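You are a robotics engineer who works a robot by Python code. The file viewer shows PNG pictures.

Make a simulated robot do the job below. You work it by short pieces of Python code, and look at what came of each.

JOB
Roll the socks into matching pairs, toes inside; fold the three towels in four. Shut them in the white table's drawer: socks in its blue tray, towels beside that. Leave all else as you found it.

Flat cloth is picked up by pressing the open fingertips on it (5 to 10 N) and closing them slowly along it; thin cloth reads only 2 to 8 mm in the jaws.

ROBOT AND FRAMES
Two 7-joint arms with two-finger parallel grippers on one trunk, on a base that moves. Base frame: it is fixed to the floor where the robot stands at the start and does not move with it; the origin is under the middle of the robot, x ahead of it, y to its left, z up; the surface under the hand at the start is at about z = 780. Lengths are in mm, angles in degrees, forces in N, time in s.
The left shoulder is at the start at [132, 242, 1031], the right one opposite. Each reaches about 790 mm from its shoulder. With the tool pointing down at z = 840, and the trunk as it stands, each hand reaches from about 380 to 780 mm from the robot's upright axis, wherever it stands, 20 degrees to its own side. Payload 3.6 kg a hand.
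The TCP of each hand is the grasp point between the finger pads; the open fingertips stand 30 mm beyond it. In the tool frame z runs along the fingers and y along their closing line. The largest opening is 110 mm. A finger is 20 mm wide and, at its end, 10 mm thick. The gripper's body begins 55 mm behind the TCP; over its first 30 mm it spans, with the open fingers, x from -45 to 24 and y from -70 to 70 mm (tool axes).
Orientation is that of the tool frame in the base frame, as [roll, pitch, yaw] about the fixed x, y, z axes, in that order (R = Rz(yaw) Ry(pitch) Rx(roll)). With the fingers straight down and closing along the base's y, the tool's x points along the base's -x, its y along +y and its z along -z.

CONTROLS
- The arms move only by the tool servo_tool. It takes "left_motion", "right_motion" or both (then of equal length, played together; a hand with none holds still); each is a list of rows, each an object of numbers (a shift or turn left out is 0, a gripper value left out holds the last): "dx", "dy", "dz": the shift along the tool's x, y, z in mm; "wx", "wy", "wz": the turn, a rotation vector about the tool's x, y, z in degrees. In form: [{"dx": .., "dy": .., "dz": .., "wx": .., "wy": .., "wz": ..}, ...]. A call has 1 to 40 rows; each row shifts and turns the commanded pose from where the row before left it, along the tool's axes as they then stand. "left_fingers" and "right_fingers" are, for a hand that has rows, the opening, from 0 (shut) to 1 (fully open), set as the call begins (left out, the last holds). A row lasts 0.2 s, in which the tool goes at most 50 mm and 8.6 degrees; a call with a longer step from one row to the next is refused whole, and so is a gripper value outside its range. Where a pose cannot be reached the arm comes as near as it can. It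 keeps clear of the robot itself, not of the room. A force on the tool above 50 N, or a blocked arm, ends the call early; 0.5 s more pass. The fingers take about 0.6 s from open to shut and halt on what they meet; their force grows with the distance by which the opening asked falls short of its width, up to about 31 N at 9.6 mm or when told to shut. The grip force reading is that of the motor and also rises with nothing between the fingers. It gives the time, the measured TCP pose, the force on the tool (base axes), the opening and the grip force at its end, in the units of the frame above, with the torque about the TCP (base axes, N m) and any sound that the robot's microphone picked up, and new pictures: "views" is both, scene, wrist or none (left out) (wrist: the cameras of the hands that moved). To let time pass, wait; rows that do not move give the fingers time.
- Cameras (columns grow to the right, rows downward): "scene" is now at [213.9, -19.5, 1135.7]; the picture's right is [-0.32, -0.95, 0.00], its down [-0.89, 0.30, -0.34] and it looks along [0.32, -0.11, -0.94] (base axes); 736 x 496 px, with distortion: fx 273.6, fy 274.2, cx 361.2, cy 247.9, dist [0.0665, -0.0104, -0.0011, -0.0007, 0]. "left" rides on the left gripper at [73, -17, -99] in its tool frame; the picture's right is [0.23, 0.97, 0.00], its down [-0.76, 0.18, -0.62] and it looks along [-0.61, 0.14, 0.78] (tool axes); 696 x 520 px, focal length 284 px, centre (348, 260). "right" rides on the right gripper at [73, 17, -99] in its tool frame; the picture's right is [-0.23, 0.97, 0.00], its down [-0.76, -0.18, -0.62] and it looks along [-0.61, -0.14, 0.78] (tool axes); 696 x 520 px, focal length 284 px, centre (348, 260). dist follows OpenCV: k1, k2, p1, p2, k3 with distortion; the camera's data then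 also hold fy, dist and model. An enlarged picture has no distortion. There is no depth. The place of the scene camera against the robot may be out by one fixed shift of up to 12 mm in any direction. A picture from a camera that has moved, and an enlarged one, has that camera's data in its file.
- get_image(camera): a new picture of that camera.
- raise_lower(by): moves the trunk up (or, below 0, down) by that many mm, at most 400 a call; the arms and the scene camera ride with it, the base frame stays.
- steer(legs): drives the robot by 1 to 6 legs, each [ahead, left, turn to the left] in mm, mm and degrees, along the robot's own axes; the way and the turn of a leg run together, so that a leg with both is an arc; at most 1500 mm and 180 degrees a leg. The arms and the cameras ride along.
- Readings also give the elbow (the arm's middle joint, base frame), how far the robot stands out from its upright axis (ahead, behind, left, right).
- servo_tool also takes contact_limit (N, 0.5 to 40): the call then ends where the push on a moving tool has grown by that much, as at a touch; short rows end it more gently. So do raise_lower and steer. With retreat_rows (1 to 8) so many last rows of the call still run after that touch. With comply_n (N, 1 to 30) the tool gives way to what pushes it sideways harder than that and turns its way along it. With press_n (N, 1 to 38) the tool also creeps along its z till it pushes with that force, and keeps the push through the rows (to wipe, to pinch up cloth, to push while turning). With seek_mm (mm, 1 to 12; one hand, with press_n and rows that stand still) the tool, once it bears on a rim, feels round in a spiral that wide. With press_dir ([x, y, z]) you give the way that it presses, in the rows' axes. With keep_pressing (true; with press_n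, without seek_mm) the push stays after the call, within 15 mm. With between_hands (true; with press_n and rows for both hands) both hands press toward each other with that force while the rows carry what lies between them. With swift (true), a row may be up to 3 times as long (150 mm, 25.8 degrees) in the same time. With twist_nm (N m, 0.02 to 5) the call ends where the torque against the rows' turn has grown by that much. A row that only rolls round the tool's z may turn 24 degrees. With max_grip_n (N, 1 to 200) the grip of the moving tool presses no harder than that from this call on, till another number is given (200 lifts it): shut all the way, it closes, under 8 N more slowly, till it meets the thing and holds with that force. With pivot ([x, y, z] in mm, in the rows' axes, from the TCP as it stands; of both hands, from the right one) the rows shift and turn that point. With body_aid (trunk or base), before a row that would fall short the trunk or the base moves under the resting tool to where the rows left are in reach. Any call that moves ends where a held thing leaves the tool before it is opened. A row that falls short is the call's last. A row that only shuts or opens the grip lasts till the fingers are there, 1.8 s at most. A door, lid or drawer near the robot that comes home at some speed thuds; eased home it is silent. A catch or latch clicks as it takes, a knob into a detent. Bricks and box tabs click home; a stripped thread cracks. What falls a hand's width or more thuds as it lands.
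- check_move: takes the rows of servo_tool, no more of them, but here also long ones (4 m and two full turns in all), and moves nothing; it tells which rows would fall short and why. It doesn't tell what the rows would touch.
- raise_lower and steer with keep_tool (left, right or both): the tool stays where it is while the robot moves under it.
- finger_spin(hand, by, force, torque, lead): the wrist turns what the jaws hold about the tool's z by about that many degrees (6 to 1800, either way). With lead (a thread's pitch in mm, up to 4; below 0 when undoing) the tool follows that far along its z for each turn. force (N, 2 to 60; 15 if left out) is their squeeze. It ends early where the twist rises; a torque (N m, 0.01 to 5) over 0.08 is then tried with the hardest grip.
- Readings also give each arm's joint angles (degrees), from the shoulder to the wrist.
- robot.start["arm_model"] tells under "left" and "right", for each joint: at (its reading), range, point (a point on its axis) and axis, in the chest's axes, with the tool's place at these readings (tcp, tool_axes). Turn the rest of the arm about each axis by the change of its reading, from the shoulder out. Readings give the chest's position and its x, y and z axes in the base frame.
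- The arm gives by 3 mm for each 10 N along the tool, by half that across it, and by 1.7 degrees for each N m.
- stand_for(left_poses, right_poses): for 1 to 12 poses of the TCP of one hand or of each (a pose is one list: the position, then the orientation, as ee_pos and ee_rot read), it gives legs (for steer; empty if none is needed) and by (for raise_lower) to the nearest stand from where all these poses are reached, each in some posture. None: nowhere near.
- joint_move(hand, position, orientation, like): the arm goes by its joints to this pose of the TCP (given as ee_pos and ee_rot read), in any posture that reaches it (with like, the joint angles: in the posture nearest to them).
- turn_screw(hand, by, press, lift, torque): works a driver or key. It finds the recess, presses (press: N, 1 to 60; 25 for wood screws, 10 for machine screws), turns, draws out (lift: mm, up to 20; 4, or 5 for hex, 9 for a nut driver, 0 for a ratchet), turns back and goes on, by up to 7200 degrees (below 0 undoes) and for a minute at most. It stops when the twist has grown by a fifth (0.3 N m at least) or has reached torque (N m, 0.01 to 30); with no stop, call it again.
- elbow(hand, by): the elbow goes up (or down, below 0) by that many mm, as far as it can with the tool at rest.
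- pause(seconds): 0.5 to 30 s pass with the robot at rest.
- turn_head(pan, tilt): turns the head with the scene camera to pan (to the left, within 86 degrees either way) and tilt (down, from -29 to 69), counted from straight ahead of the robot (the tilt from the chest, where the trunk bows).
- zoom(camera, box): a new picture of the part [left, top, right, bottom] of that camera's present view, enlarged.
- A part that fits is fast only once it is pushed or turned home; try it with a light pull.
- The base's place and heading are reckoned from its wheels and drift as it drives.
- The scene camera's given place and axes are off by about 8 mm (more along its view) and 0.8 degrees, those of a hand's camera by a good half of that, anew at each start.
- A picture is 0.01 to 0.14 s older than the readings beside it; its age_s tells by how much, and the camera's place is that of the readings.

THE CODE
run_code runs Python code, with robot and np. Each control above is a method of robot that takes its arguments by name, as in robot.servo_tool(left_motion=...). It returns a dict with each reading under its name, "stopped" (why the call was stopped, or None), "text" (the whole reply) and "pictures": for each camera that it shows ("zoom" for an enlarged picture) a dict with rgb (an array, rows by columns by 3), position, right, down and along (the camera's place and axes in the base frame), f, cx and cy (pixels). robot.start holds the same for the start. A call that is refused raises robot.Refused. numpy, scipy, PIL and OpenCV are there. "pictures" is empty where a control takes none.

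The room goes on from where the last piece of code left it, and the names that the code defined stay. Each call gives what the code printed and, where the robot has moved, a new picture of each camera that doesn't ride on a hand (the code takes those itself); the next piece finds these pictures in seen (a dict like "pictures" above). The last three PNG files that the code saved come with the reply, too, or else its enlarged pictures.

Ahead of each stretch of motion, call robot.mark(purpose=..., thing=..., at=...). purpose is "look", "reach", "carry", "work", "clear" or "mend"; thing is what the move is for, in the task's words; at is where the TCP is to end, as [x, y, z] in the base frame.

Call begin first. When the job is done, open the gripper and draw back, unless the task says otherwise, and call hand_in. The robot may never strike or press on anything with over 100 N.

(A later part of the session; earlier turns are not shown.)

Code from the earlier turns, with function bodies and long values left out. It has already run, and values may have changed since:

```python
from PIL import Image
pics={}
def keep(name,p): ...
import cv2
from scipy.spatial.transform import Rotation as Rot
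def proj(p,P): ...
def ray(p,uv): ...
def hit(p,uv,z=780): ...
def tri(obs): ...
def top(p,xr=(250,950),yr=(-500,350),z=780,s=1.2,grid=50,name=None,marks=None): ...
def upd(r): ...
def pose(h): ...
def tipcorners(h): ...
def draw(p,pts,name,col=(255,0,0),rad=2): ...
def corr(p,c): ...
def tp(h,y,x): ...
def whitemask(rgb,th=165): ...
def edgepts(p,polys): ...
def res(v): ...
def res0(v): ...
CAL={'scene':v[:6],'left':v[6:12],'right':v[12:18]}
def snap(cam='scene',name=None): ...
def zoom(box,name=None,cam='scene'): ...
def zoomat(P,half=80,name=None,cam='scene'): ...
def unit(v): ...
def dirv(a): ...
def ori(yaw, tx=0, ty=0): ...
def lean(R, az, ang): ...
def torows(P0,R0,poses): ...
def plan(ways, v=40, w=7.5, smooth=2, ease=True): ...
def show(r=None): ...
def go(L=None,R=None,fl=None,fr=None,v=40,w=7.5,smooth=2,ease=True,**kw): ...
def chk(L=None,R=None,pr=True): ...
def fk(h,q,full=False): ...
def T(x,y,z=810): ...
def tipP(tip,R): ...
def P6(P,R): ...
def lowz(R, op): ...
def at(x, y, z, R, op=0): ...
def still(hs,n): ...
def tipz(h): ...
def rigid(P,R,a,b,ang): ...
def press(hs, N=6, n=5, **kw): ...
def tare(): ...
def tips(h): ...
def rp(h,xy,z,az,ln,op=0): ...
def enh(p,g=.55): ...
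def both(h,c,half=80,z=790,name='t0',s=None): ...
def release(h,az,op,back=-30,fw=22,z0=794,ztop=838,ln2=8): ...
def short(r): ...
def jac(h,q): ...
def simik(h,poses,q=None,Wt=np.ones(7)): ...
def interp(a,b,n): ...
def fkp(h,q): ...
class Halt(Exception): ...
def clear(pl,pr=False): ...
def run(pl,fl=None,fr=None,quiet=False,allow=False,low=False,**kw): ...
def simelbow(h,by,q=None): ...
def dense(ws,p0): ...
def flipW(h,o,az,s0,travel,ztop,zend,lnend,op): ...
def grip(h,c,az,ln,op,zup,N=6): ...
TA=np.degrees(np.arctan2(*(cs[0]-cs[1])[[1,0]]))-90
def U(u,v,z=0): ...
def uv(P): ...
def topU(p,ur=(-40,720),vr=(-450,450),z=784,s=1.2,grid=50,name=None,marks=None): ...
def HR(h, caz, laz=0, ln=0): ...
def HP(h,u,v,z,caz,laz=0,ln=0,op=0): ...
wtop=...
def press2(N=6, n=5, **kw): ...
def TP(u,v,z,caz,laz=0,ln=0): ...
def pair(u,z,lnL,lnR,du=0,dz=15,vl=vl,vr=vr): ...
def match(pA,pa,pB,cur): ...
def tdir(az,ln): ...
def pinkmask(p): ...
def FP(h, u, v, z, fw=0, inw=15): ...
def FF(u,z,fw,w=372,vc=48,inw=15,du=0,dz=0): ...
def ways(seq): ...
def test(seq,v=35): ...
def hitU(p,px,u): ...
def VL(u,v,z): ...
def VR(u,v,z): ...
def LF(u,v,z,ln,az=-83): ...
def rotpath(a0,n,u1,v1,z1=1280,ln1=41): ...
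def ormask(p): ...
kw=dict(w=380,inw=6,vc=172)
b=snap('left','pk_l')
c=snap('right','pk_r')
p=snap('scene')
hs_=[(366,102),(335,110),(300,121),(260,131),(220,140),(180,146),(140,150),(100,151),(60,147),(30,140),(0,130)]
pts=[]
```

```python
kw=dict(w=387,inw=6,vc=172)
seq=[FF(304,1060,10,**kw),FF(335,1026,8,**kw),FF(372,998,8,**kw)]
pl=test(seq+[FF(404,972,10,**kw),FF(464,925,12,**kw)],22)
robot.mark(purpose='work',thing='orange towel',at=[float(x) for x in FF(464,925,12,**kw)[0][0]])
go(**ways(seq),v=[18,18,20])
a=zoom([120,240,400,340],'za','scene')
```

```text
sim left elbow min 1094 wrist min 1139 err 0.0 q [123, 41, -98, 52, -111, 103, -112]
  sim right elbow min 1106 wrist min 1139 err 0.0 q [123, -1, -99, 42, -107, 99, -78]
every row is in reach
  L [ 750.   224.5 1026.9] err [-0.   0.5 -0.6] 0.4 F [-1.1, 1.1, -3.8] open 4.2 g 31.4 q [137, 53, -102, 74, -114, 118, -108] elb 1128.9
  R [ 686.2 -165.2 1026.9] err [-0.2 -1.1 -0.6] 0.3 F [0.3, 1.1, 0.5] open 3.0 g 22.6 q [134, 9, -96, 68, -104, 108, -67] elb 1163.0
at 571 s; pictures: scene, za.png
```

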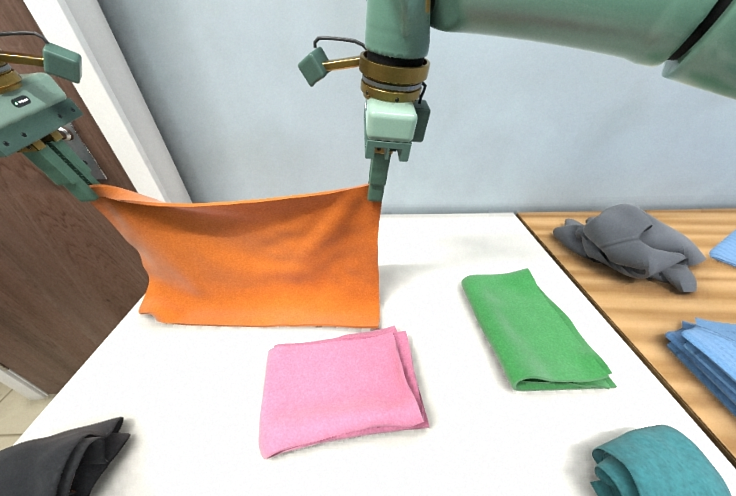

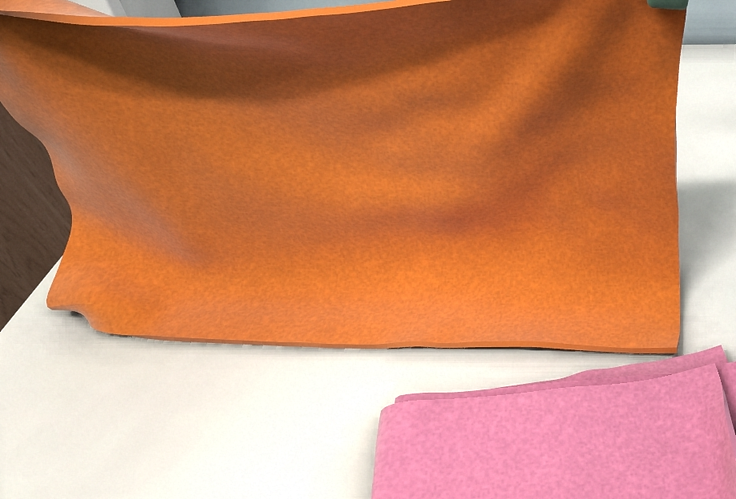

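```python
a=zoom([120,280,210,341],'za','scene'); b=zoom([300,60,500,230],'zb','left'); p=snap('scene')
print([np.round(uv(hit(p,px,784))) for px in [(140,313),(160,323),(270,326),(380,327)]])
```

```text
[array([340., 389., 784.]), array([318., 342., 784.]), array([308., 154., 784.]), array([304., -34., 784.])]
at 571 s; pictures: za.png, zb.png
```

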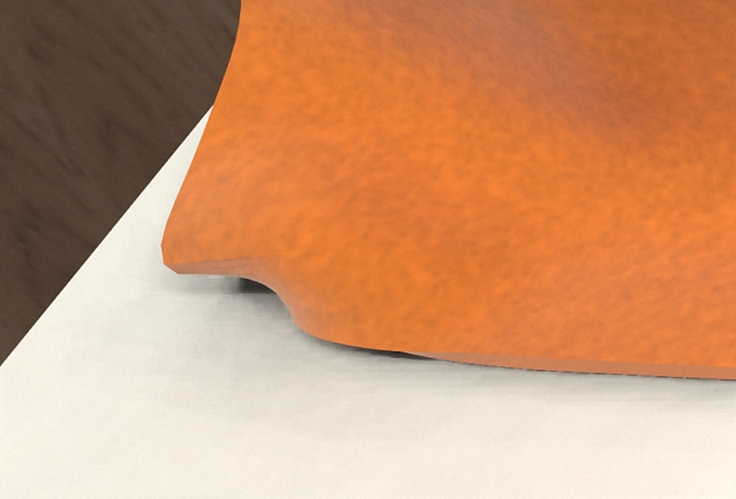

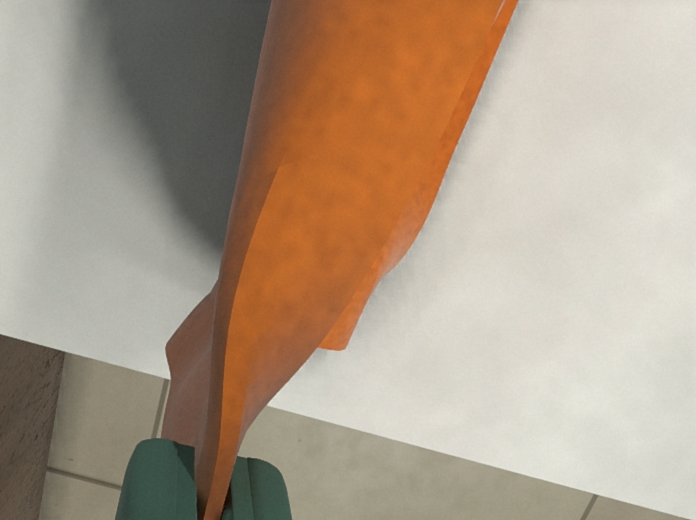

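```python
A=FP('left',385,361,1058,10,6)
robot.mark(purpose='mend',thing='orange towel',at=[float(x) for x in A[0]])
go(L=[A],v=18)
a=zoom([110,260,230,341],'za','scene')
```

```text
L [ 761.3  217.1 1087.9] err [ 0.2 -0.5  0.5] 0.6 F [-1.0, 0.7, -3.9] open 4.2 g 30.5 q [143, 45, -104, 62, -114, 125, -116] elb 1162.9
at 573 s; pictures: scene, za.png
```

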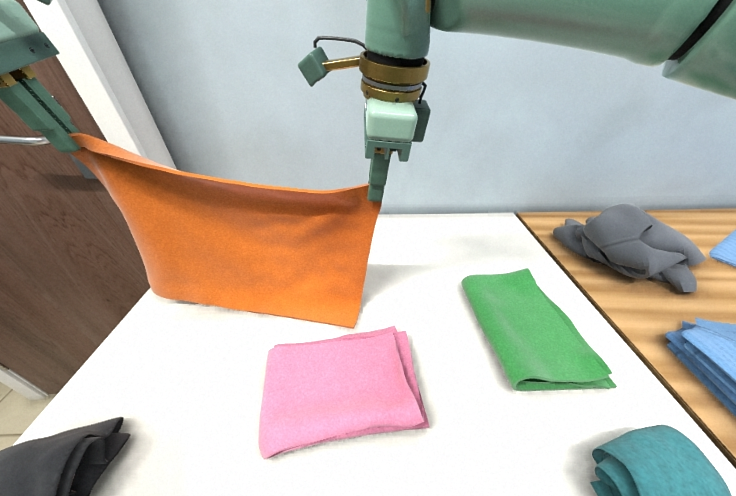

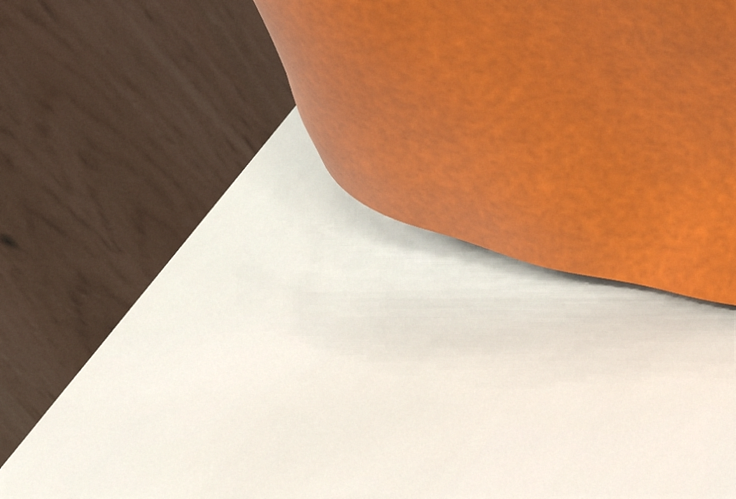

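```python
def FY(h,u,v,z,fw,inw,yaw):
    P,R=FP(h,u,v,z,fw,inw); R=Rot.from_euler('z',yaw,degrees=True)*R; return (tipP(U(u,v,z),R),R)
A=FY('left',318,357,1066,22,0,22)
go(L=[A],v=16,w=6)
a=zoom([100,260,400,361],'za','scene'); b=snap('left','pk_l')
```

```text
L [ 687.9  218.6 1093.3] err [-0.1  0.5 -0.5] 0.3 F [-2.1, 1.0, -4.9] open 4.2 g 30.9 q [150, 59, -101, 98, -128, 126, -76] elb 1153.0
at 578 s; pictures: scene, za.png, pk_l.png
```

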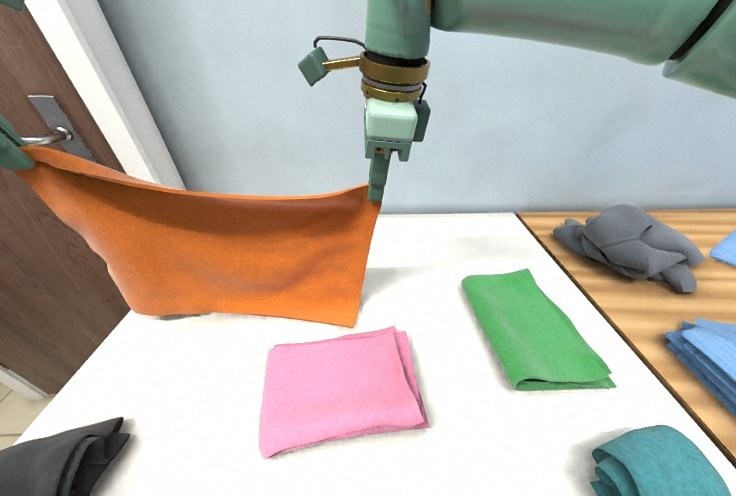

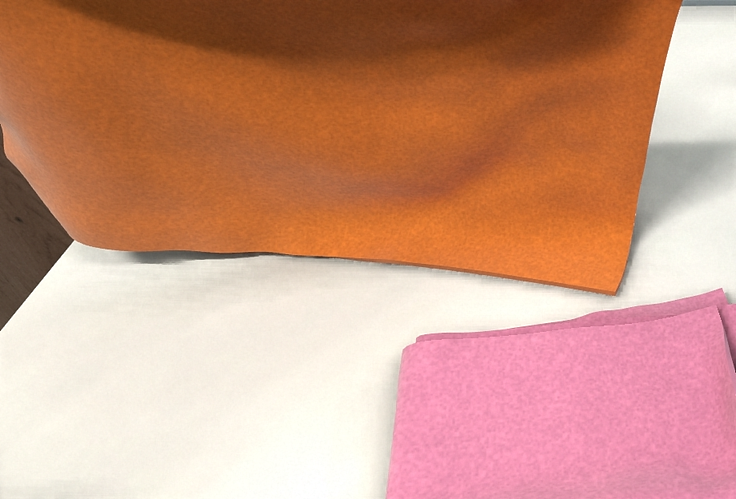

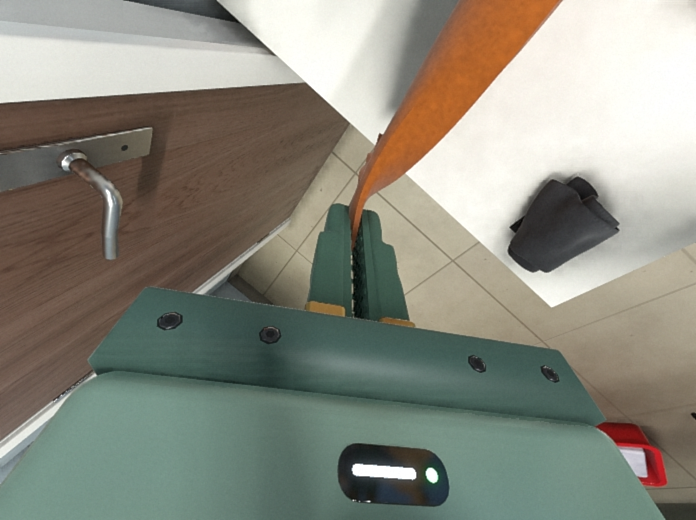

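```python
seq=[(FY('left',368,352,1036,18,0,18),FP('right',384,-28,992,8,6)),(FY('left',425,346,985,16,2,10),FP('right',414,-37,966,10,6)),(FY('left',488,340,925,16,4,4),FP('right',462,-45,925,12,6))]
pl=test(seq,22)
robot.mark(purpose='work',thing='orange towel',at=[float(x) for x in seq[-1][0][0]])
go(**ways(seq),v=22)
a=zoom([110,220,400,345],'za','scene'); b=snap('left','pk_l'); c=snap('right','pk_r'); p=snap('scene')
```

```text
sim left elbow min 1091 wrist min 1136 err 0.0 q [122, 37, -96, 53, -114, 98, -101]
  sim right elbow min 1109 wrist min 1139 err 0.0 q [123, 4, -99, 49, -107, 98, -77]
every row is in reach
  L [856.9 179.  954.1] err [ 1.  -0.1  0.3] 0.5 F [-1.5, 1.0, -3.4] open 4.2 g 31.3 q [122, 38, -96, 53, -114, 98, -101] elb 1091.0
  R [ 769.5 -201.2  954.8] err [0.1 0.3 0.6] 0.3 F [0.2, 1.0, 0.7] open 3.0 g 23.2 q [124, 4, -99, 48, -107, 98, -77] elb 1110.9
at 582 s; pictures: scene, za.png, pk_l.png, pk_r.png
```

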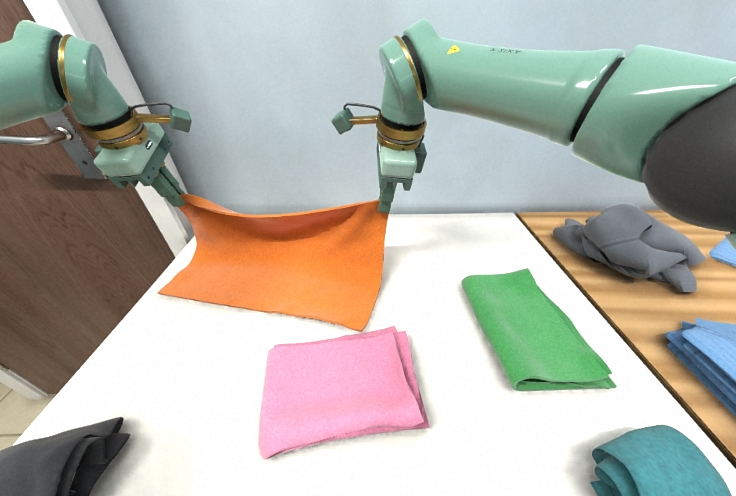

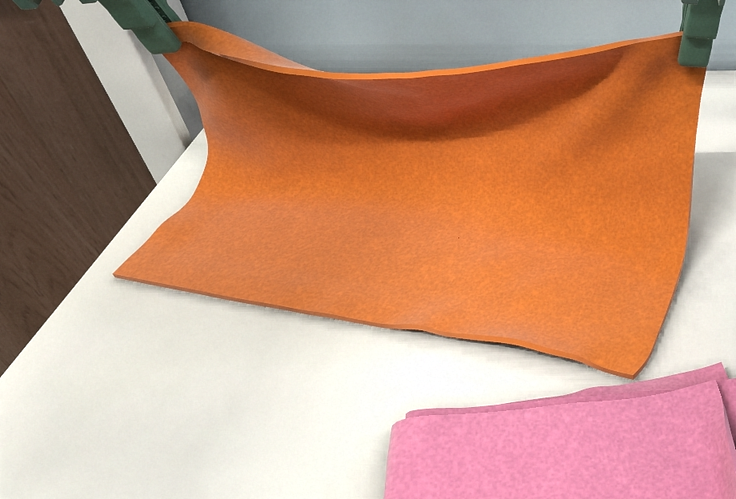

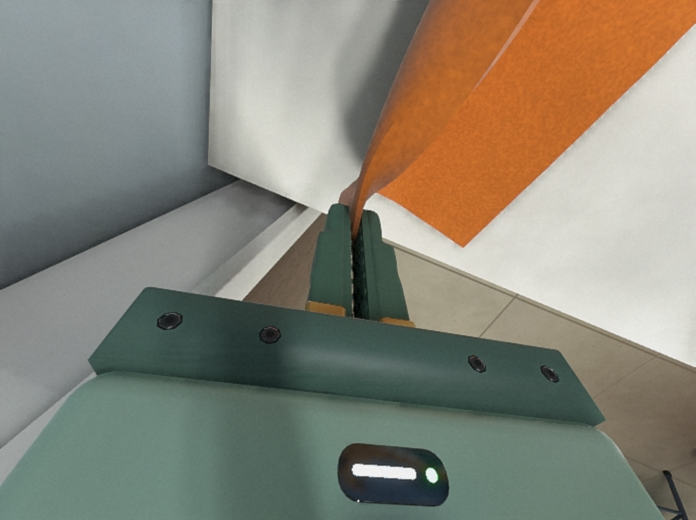

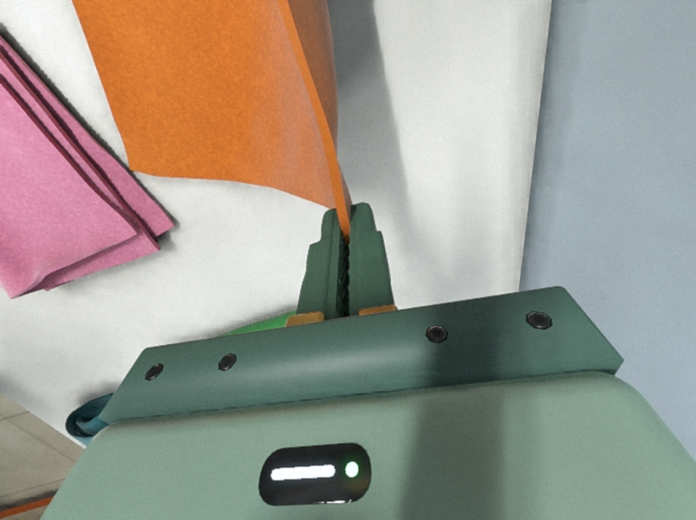

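```python
print('head',[np.round(uv(hit(pics['za'],px,786))) for px in [(113,275),(400,326),(636,375),(150,235),(665,300)]])
print('L',[np.round(uv(hit(b,px,786))) for px in [(463,247),(385,196),(600,115)]])
print('R',[np.round(uv(hit(c,px,786))) for px in [(131,170),(230,180),(80,20)]])
```

```text
head [array([385., 385., 786.]), array([336., 158., 786.]), array([297.,  -4., 786.]), array([427., 380., 786.]), array([359., -24., 786.])]
L [array([386., 387., 786.]), array([479., 369., 786.]), array([355., 250., 786.])]
R [array([301.,  -1., 786.]), array([375., -31., 786.]), array([327.,  95., 786.])]
at 582 s; pictures: none, as the robot has not moved
```

```python
seq=[(FY('left',463,352,898,18,4,-3),FY('right',405,-27,903,15,6,-5)),(FY('left',435,363,853,20,4,-9),FY('right',351,-11,858,20,6,-10)),(FY('left',422,368,813,22,4,-12),FY('right',324,-3,813,25,6,-12))]
pl=test(seq,20)
robot.mark(purpose='work',thing='orange towel',at=[float(x) for x in seq[-1][0][0]])
go(**ways(seq),v=[20,20,14])
Image.fromarray(np.hstack([wtop('left',(410,365),60,787),wtop('right',(320,5),60,787)])).save('t0.png')
a=zoom([110,220,400,345],'za','scene')
```

```text
sim left elbow min 1029 wrist min 1016 err 0.0 q [108, 60, -92, 83, -112, 77, -101]
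  sim right elbow min 1082 wrist min 1011 err 0.0 q [119, 11, -105, 102, -135, 89, -10]
every row is in reach
  L [793.1 220.7 841.4] err [-0.6  0.1  0.7] 0.2 F [-1.5, 0.5, -3.2] open 4.2 g 31.7 q [108, 60, -92, 83, -112, 77, -101] elb 1030.0
  R [ 634.5 -133.8  839.1] err [ 0.8  0.2 -0.9] 0.2 F [0.5, 0.6, 1.3] open 3.0 g 23.2 q [119, 11, -105, 103, -135, 90, -10] elb 1082.2
at 585 s; pictures: scene, t0.png, za.png
```

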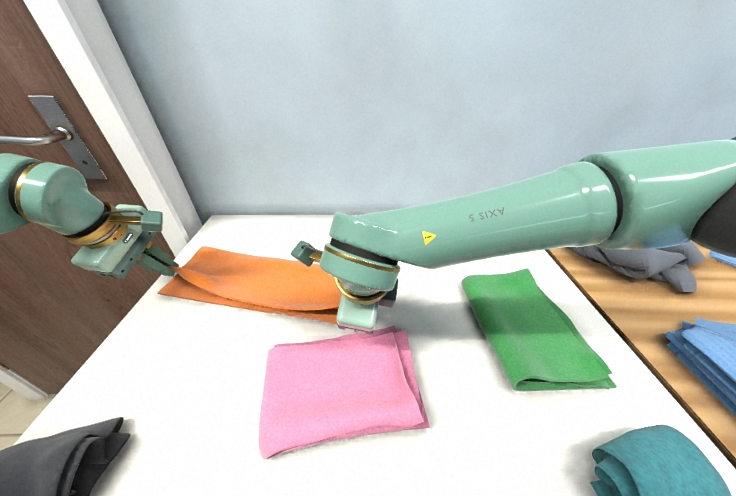

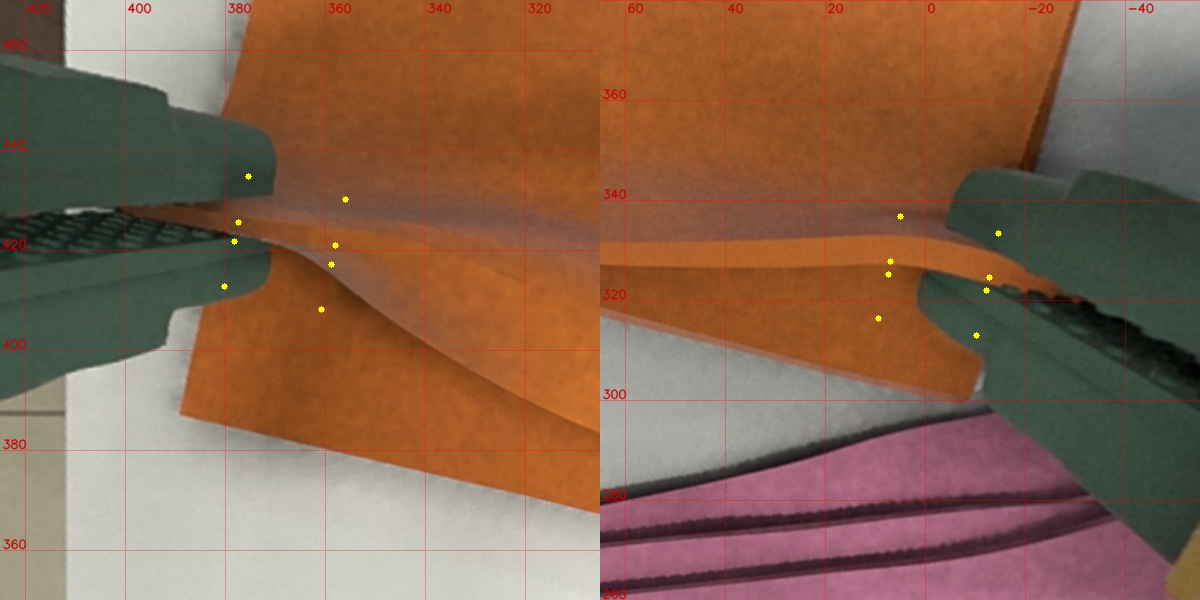

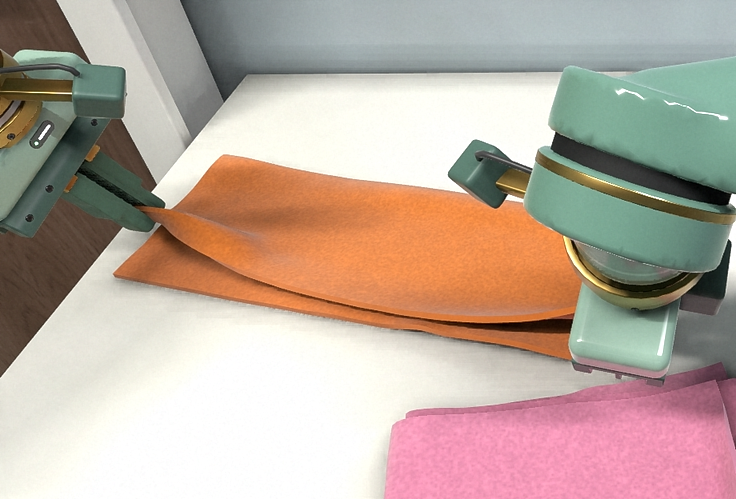

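```python
go(**ways([(FY('left',421,368,805,22,4,-12),FY('right',324,-4,803,25,6,-12))]),v=8,quiet=True)
seq=[(FY('left',411,370,830,22,4,-12),FY('right',313,-4,828,25,6,-12)),(FY('left',410,368,885,15,4,-12),FY('right',305,-20,885,18,6,-12))]
robot.mark(purpose='clear',thing='orange towel',at=[float(x) for x in seq[-1][0][0]])
run(still(['left','right'],2),fl=36,fr=24,quiet=True)
go(**ways(seq),v=[12,26])
Image.fromarray(np.hstack([wtop('left',(445,345),90,790),wtop('right',(360,10),90,790)])).save('t1.png')
a=zoom([110,220,400,345],'za','scene')
```

```text
L [784.8 221.5 914.2] err [-0.3  0.2  0.3] 0.5 F [-1.4, 0.4, -3.1] open 36.2 g 0.1 q [119, 56, -94, 78, -113, 96, -110] elb 1065.0
  R [ 615.  -148.9  913.6] err [-0.4  0.   0.2] 0.5 F [0.6, 0.6, 1.2] open 24.0 g 0.1 q [126, 17, -98, 104, -122, 95, -20] elb 1120.9
at 588 s; pictures: scene, t1.png, za.png
```

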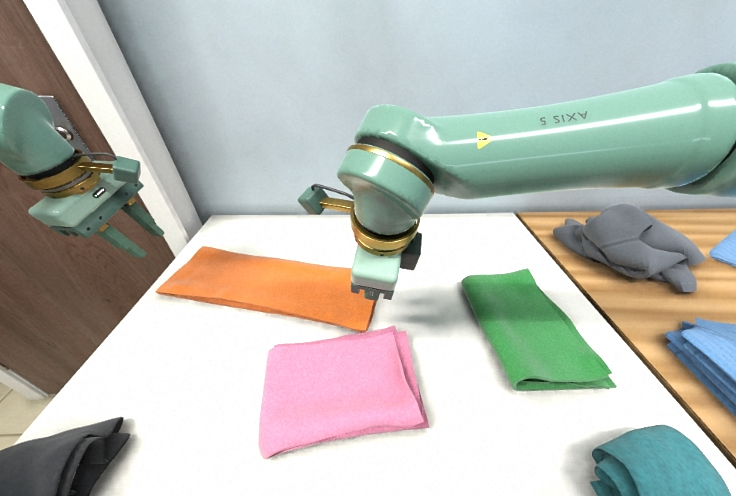

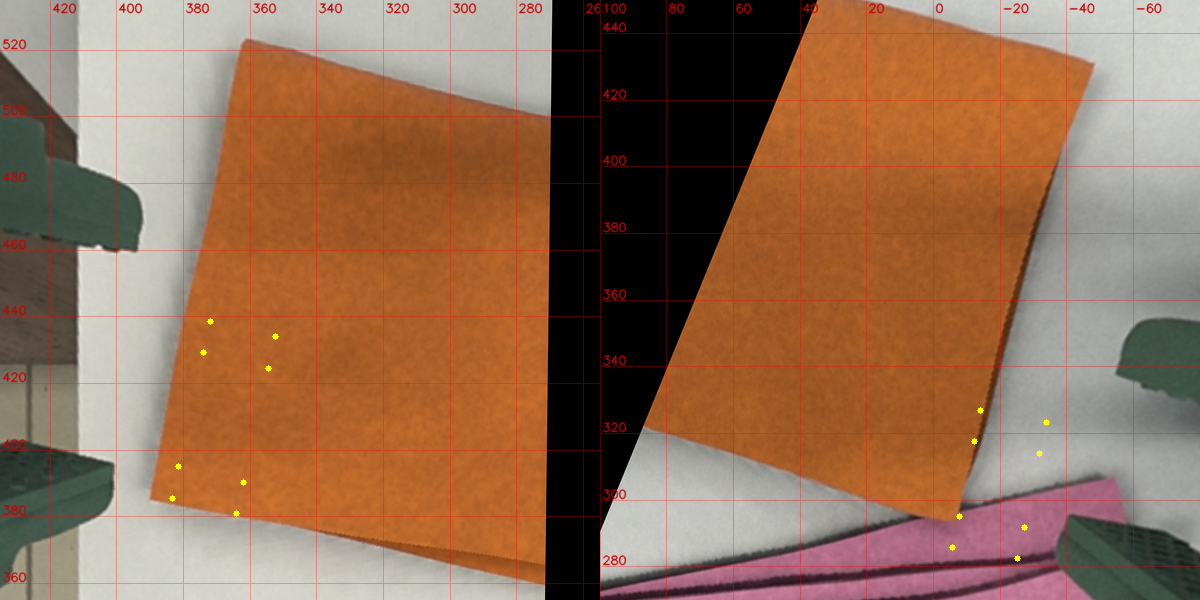

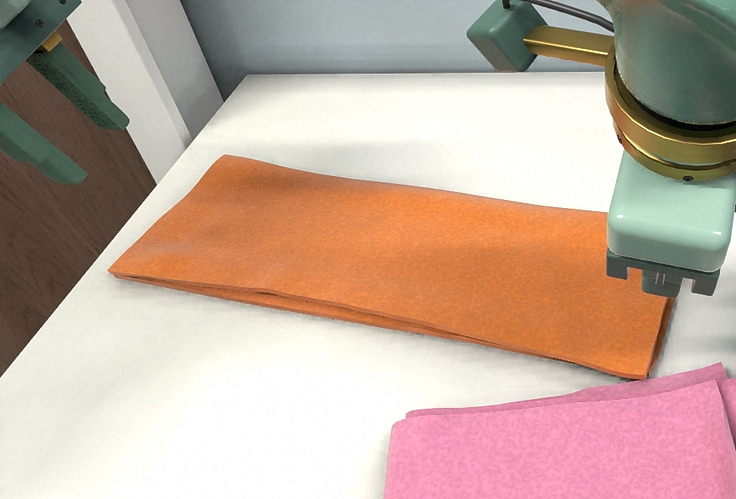

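```python
c=(441,359.3)
WL=[TP(425,366,865,-58,-102,6),HP('left',c[0]-1,c[1]+1,825,-14,-102,9,46),HP('left',*c,790,-12,-102,9,46)]
WR=[TP(290,-110,915,70,20,16),TP(275,-200,935,60,30,12),TP(265,-240,940,55,30,10)]
pl=plan({'left':WL,'right':WR},[34,30,14],w=8.4); print(len(pl['left'])); clear(pl,True); r=chk(L=pl['left'],R=pl['right'])
def OF(u,v,z,ln,fw=0): 
    R=lean(HR(None,-12,-102,ln),TA-12,fw); return (tipP(U(u,v,z),R),R)
W2=[OF(440,362,830,12,4),OF(436,350,895,14,8),OF(420,270,950,6,8),OF(404,195,962,-4,8),OF(390,125,940,-15,8),OF(380,72,890,-26,8),OF(374,42,812,-36,8)]
pl2=plan({'left':WL+W2},35); clear(pl2,True); r2=chk(L=pl2['left'])
if 'every row' in r['text']:
    robot.mark(purpose='reach',thing='orange towel',at=[float(x) for x in WL[-1][0]])
    run(pl,fl=46)
    Image.fromarray(wtop('left',(450,360),60,788)).save('t0.png')
```

```text
15
  sim left elbow min 1025 wrist min 1012 err 0.0 q [107, 35, -93, 39, -113, 107, -42]
  sim right elbow min 1114 wrist min 1096 err 0.0 q [134, 56, -97, 116, -110, 107, -28]
every row is in reach
  sim left elbow min 1035 wrist min 988 err 0.0 q [116, -7, -112, 65, -142, 124, 16]
left hand would fall short: row 28, 29, 30 (row 28: the arm would meet the other arm; short by 34.0 mm and 4.0 degrees; the last pose is in reach with the trunk moved by 100.0 mm; with body_aid the robot looks for a place from which the rows are in reach)
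  L [823.  208.3 824.3] err [ 0.6  1.  -0.5] 0.8 F [-1.4, 2.1, -5.0] open 46.2 g 0.1 q [107, 35, -93, 39, -114, 107, -42] elb 1026.1
  R [ 545.4 -362.1  970.5] err [ 0.2 -0.3  1. ] 0.3 F [0.5, 1.0, 1.1] open 24.0 g 0.1 q [133, 56, -96, 116, -110, 107, -29] elb 1112.9
at 591 s; pictures: scene, t0.png
```

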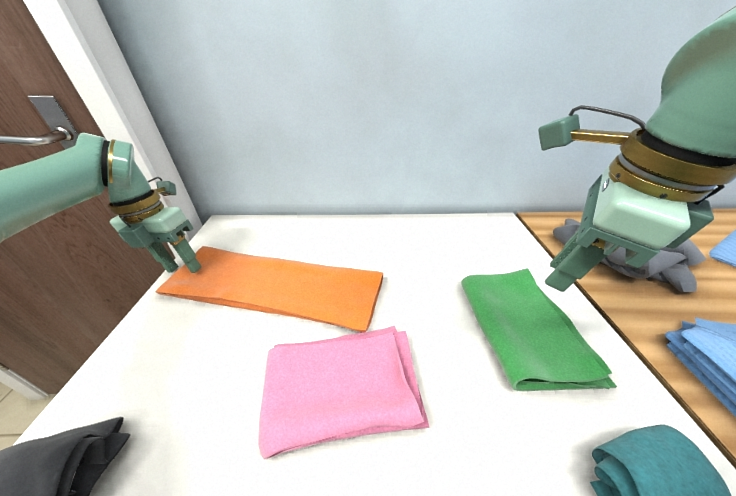

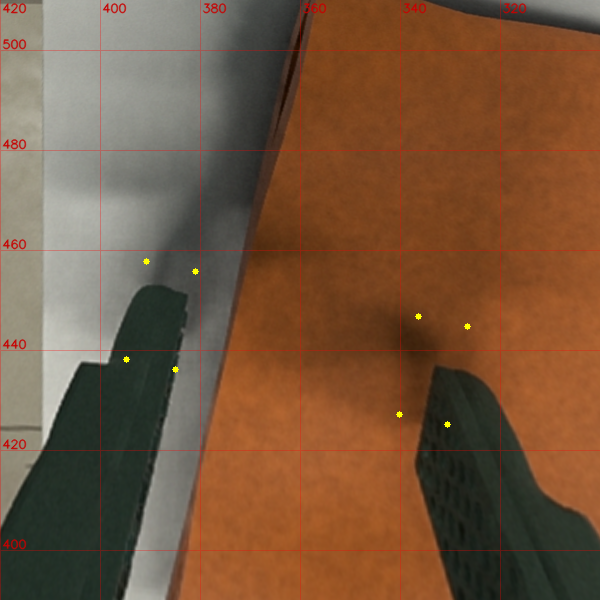

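```python
tare()
go(L=[HP('left',440,355,787,-12,-102,9,46)],v=8,quiet=True)
press(['left'],7,n=4); press(['left'],7,n=4,fl=0,max_grip_n=25)
b=zoom([230,100,490,294],'zb','left'); a=zoom([140,230,260,311],'za','scene')
```

```text
L [819.9 202.2 817.1] err [-0.4 -1.6 -5. ] 0.5 F [-0.8, 4.1, 4.3] open 46.2 g 0.2 q [106, 35, -92, 41, -113, 106, -40] elb 1021.0
  L [819.2 201.1 818.1] err [-0.7 -1.1  1. ] 1.0 F [-0.9, 0.9, 2.7] open 10.2 g 22.1 q [106, 36, -92, 42, -113, 106, -40] elb 1021.1
at 595 s; pictures: scene, zb.png, za.png
```

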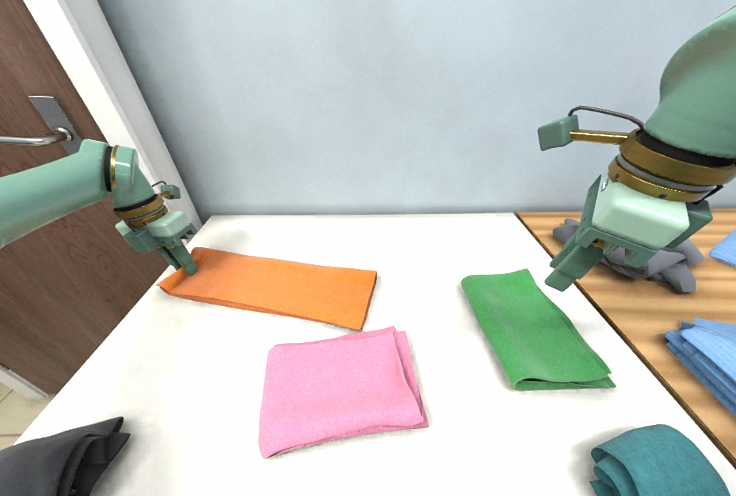

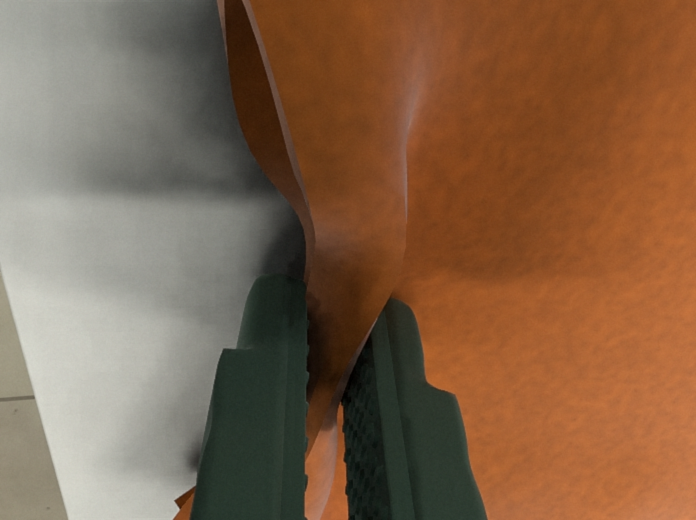

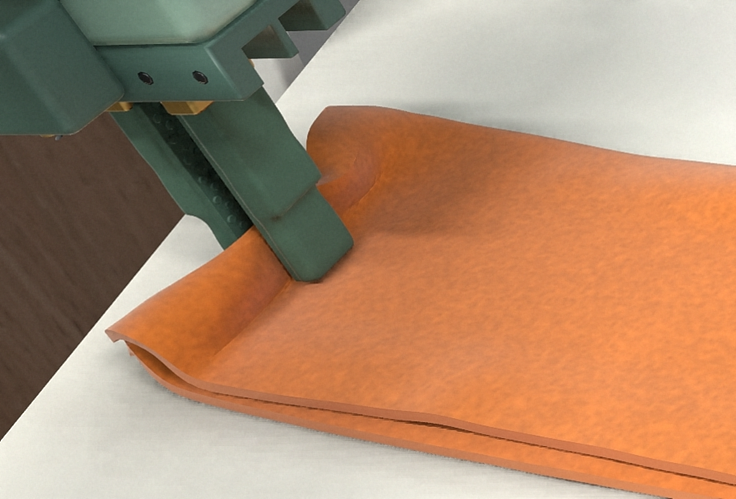

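```python
W=[OF(439,352,828,12,4),OF(433,330,895,12,8),OF(419,268,948,5,8),OF(404,198,962,-4,8)]
pl=plan({'left':W+[OF(390,125,940,-15,8),OF(380,72,890,-26,8),OF(374,42,812,-36,8)]},30); r=chk(L=pl['left'])
robot.mark(purpose='work',thing='orange towel',at=[float(x) for x in OF(372,40,808,-36,8)[0]])
go(L=W,v=[18,22,26,26])
p=zoomat(U(390,100,790),200); topU(p,ur=(270,510),vr=(-80,280),z=790,s=2.6,grid=20,name='t0');
```

```text
every row is in reach
  L [754.2  47.7 986.6] err [ 0.7 -1.6 -5. ] 0.5 F [-1.9, 1.6, -5.6] open 8.5 g 23.2 q [127, 31, -93, 76, -124, 118, -7] elb 1119.2
at 598 s; pictures: scene, t0.png
```

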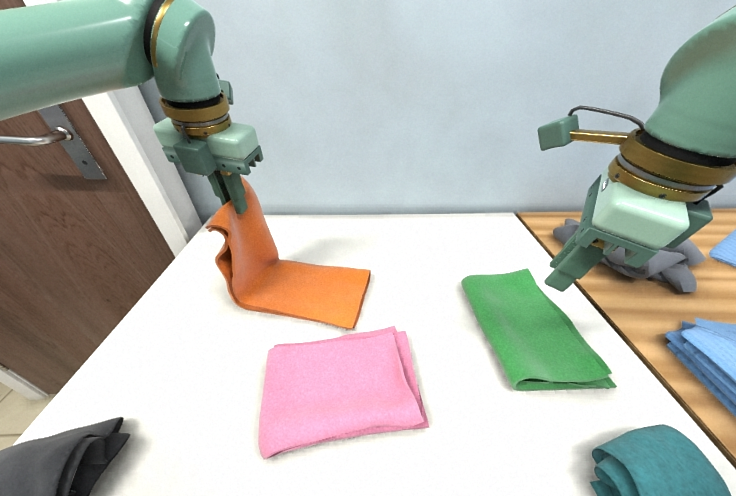

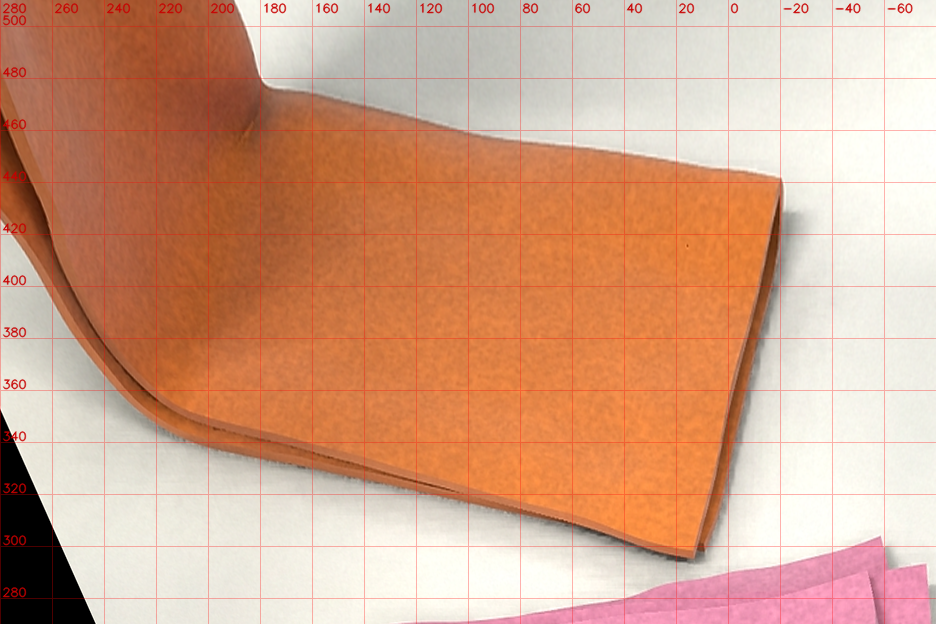

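```python
W=[OF(389,128,944,-14,8),OF(376,75,900,-24,8),OF(369,44,850,-31,8),OF(366,33,810,-36,8)]
pl=plan({'left':W},22); r=chk(L=pl['left'])
if 'every row' in r['text']:
    run(pl)
    b=snap('left','pk_l'); Image.fromarray(wtop('left',(385,60),100,795)).save('t0.png')
```

```text
every row is in reach
  L [ 683.8 -122.2  832.8] err [-0.6 -0.1 -1.2] 0.3 F [-2.4, 1.1, -5.0] open 7.8 g 23.8 q [117, -8, -113, 65, -139, 124, 18] elb 1066.0
at 601 s; pictures: scene, pk_l.png, t0.png
```

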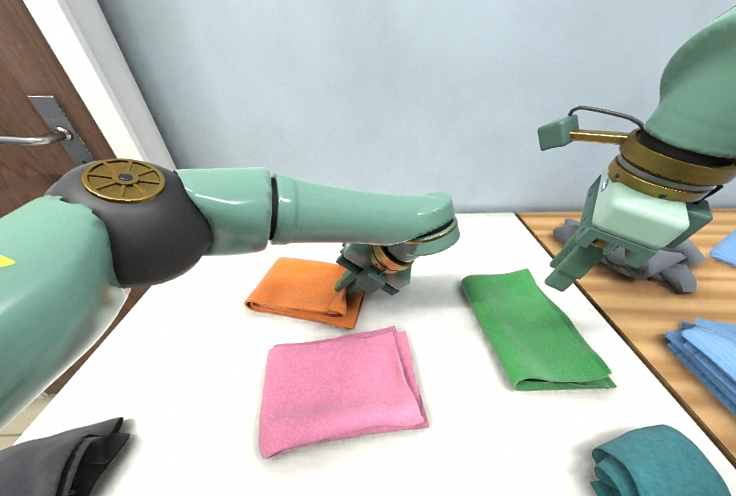

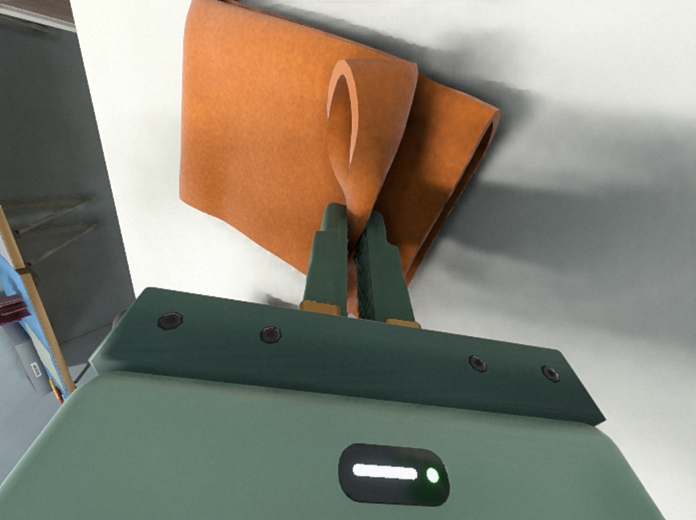

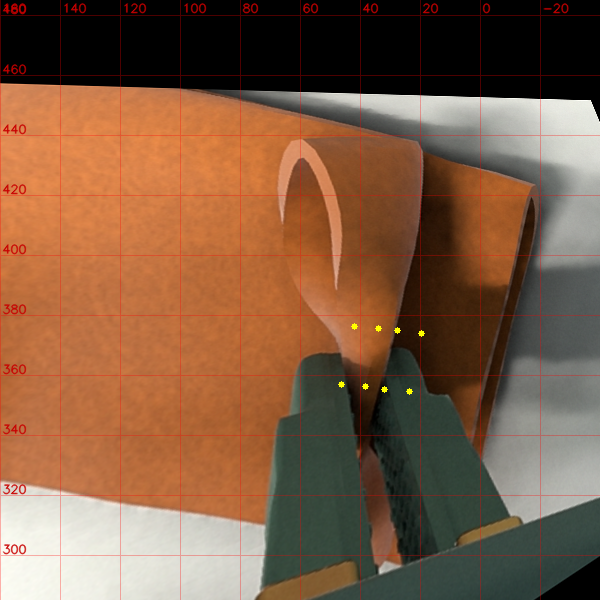

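```python
W=[OF(363,20,812,-30,8),OF(359,0,818,-22,8),OF(357,-8,850,-14,8),OF(360,40,905,0,8)]
robot.mark(purpose='clear',thing='orange towel',at=[float(x) for x in W[-1][0]])
run(still(['left'],1),fl=28,quiet=True)
go(L=W,v=[9,12,22,30])
b=snap('left','pk_l'); p=zoomat(U(390,100,790),200); topU(p,ur=(270,510),vr=(-80,280),z=795,s=2.6,grid=20,name='t0');
```

```text
L [685.3 -97.5 934.9] err [0.1 0.  0.2] 0.4 F [-1.7, 1.7, -4.9] open 27.8 g 0.0 q [116, 17, -85, 83, -128, 115, 16] elb 1077.9
at 604 s; pictures: scene, pk_l.png, t0.png
```

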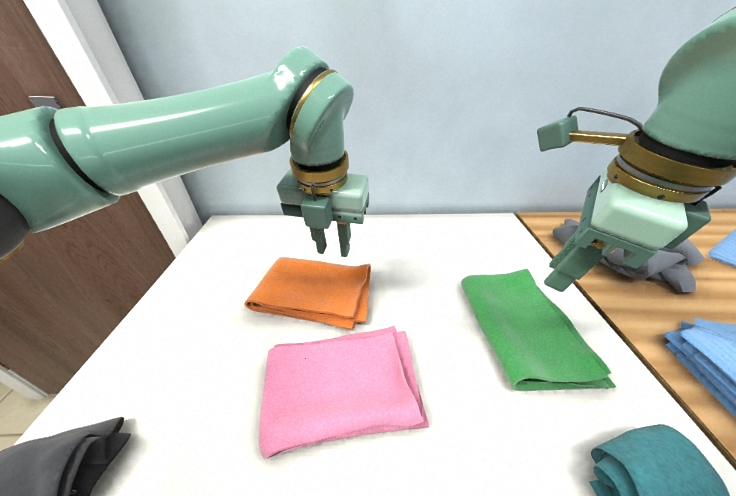

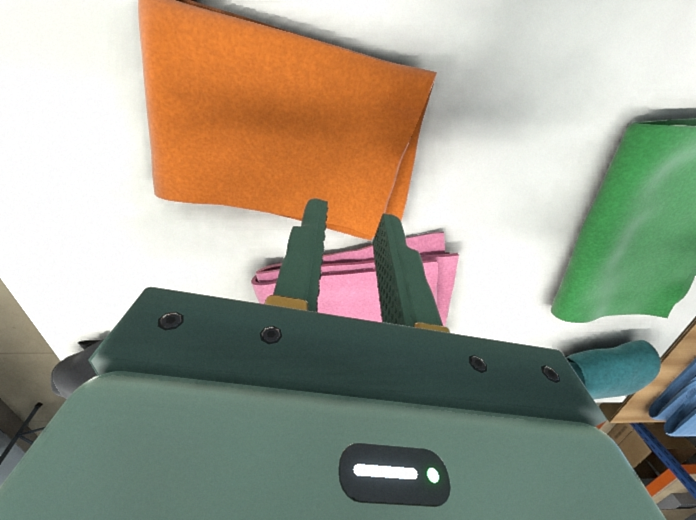

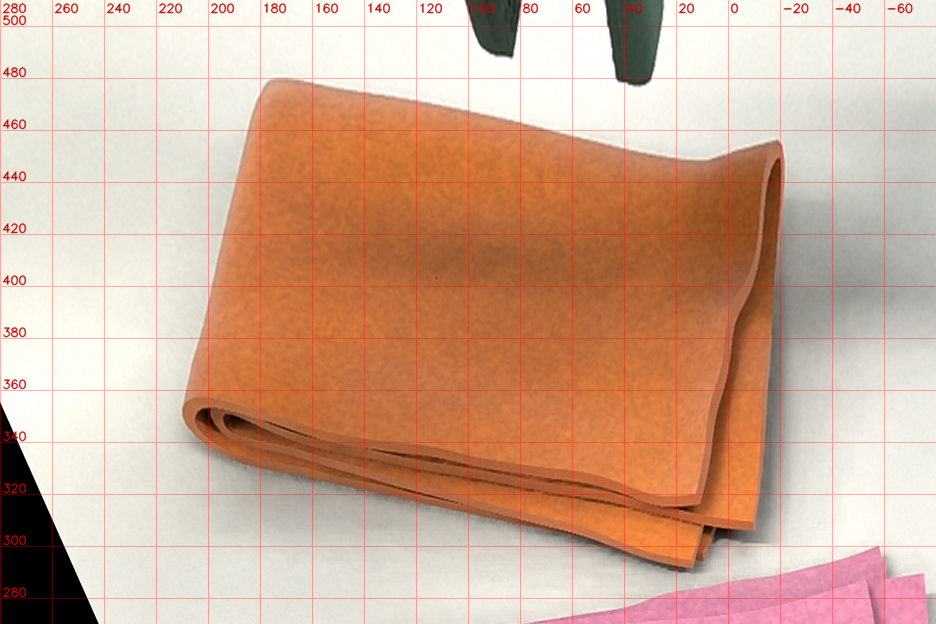

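```python
z_=zoom([330,50,480,250],'zb','left'); topU(z_,ur=(300,440),vr=(-50,90),z=794,s=5,grid=20,name='t0')
s0=robot.start['pictures']['scene']; Image.fromarray(s0['rgb']).save('s0.png')
```

```text
at 604 s; pictures: zb.png, t0.png, s0.png
```

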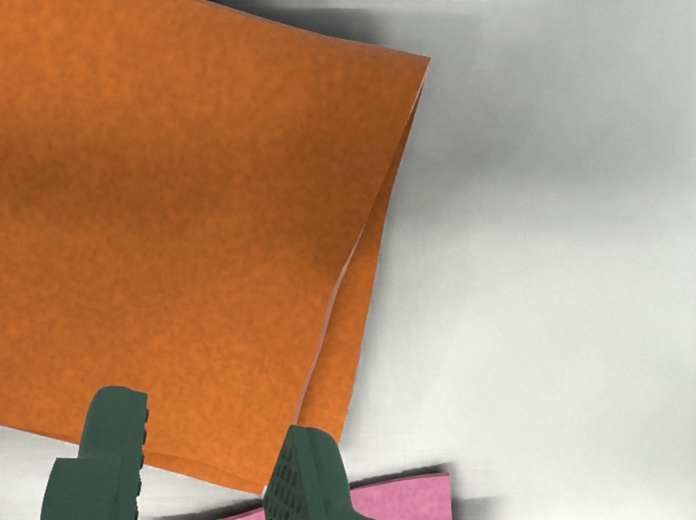

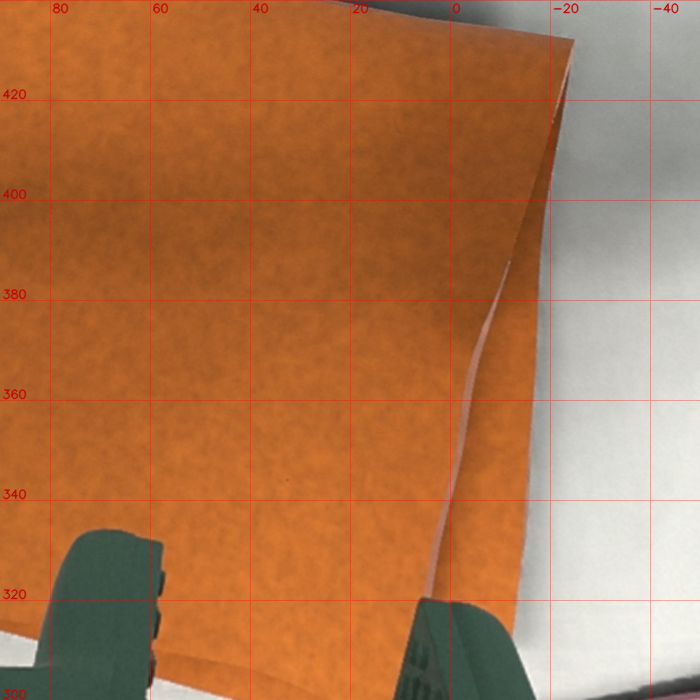

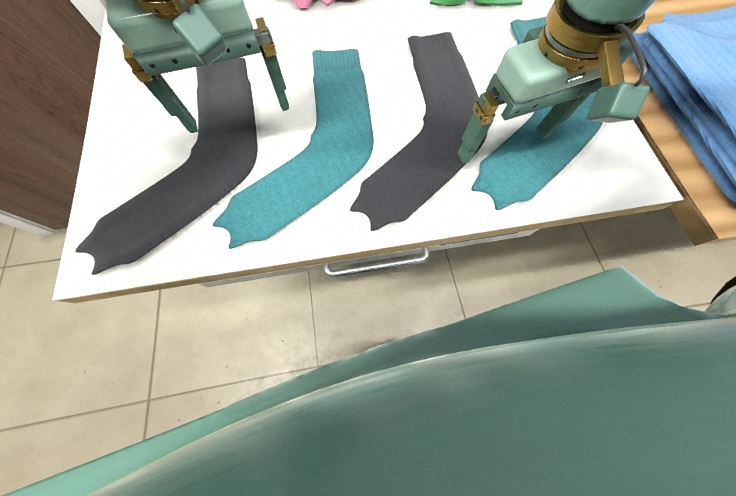

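```python
s0c=corr(s0,CAL['scene'])
print(np.round(uv(s0c['position'])))
print('table edge',[np.round(uv(hit(s0c,px,782))) for px in [(54,299),(370,250),(682,200)]])
for u_ in (0,10,20): print(u_,[np.round(hitU(s0c,px,u_)) for px in [(202,286),(534,235)]])
for u_ in (-15,-25,-35): print(u_,[np.round(hitU(s0c,px,u_)) for px in [(330,273),(427,258)]])
Image.fromarray(cv2.resize(s0['rgb'][205:305,180:560],None,fx=3,fy=3,interpolation=cv2.INTER_CUBIC)).save('t0.png')
```

```text
[-120.   43. 1131.]
table edge [array([ -1., 404., 782.]), array([ -2.,  16., 782.]), array([  -2., -405.,  782.])]
0 [array([  0., 261., 735.]), array([   0., -245.,  723.])]
10 [array([ 10., 279., 702.]), array([  10., -269.,  689.])]
20 [array([ 20., 297., 669.]), array([  20., -293.,  655.])]
-15 [array([-15.,  76., 747.]), array([-15., -68., 743.])]
-25 [array([-25.,  73., 783.]), array([-25., -58., 780.])]
-35 [array([-35.,  70., 820.]), array([-35., -47., 817.])]
at 604 s; pictures: t0.png
```

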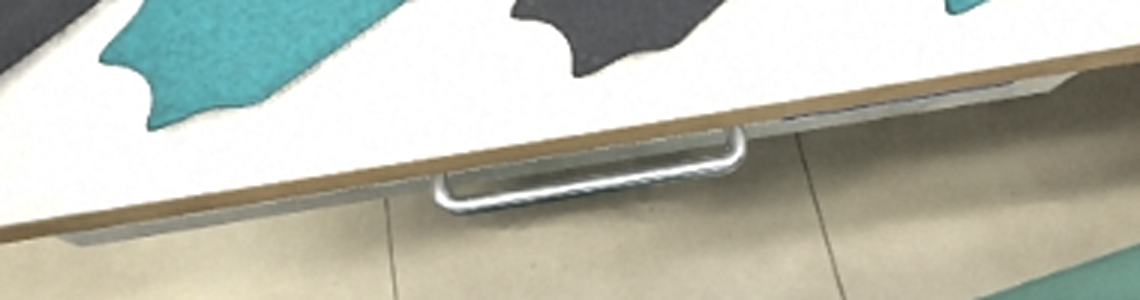

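```python
c=(367,14.5)
W=[HP('left',c[0],c[1]+3,845,-8,82,8,72),HP('left',*c,792,-8,82,10,72)]
pl=plan({'left':W},[28,16]); clear(pl,True); r=chk(L=pl['left'])
robot.mark(purpose='reach',thing='orange towel',at=[float(x) for x in W[-1][0]])
run(pl,fl=72)
Image.fromarray(wtop('left',(375,15),70,792)).save('t0.png')
```

```text
sim left elbow min 1035 wrist min 1017 err 0.0 q [109, 2, -95, 64, -131, 115, 15]
every row is in reach
  L [ 690.6 -130.4  828.4] err [ 0.2 -0.1 -1.1] 0.4 F [-1.9, 1.9, -5.3] open 72.3 g 0.2 q [109, 2, -96, 64, -130, 115, 16] elb 1037.1
at 606 s; pictures: scene, t0.png
```

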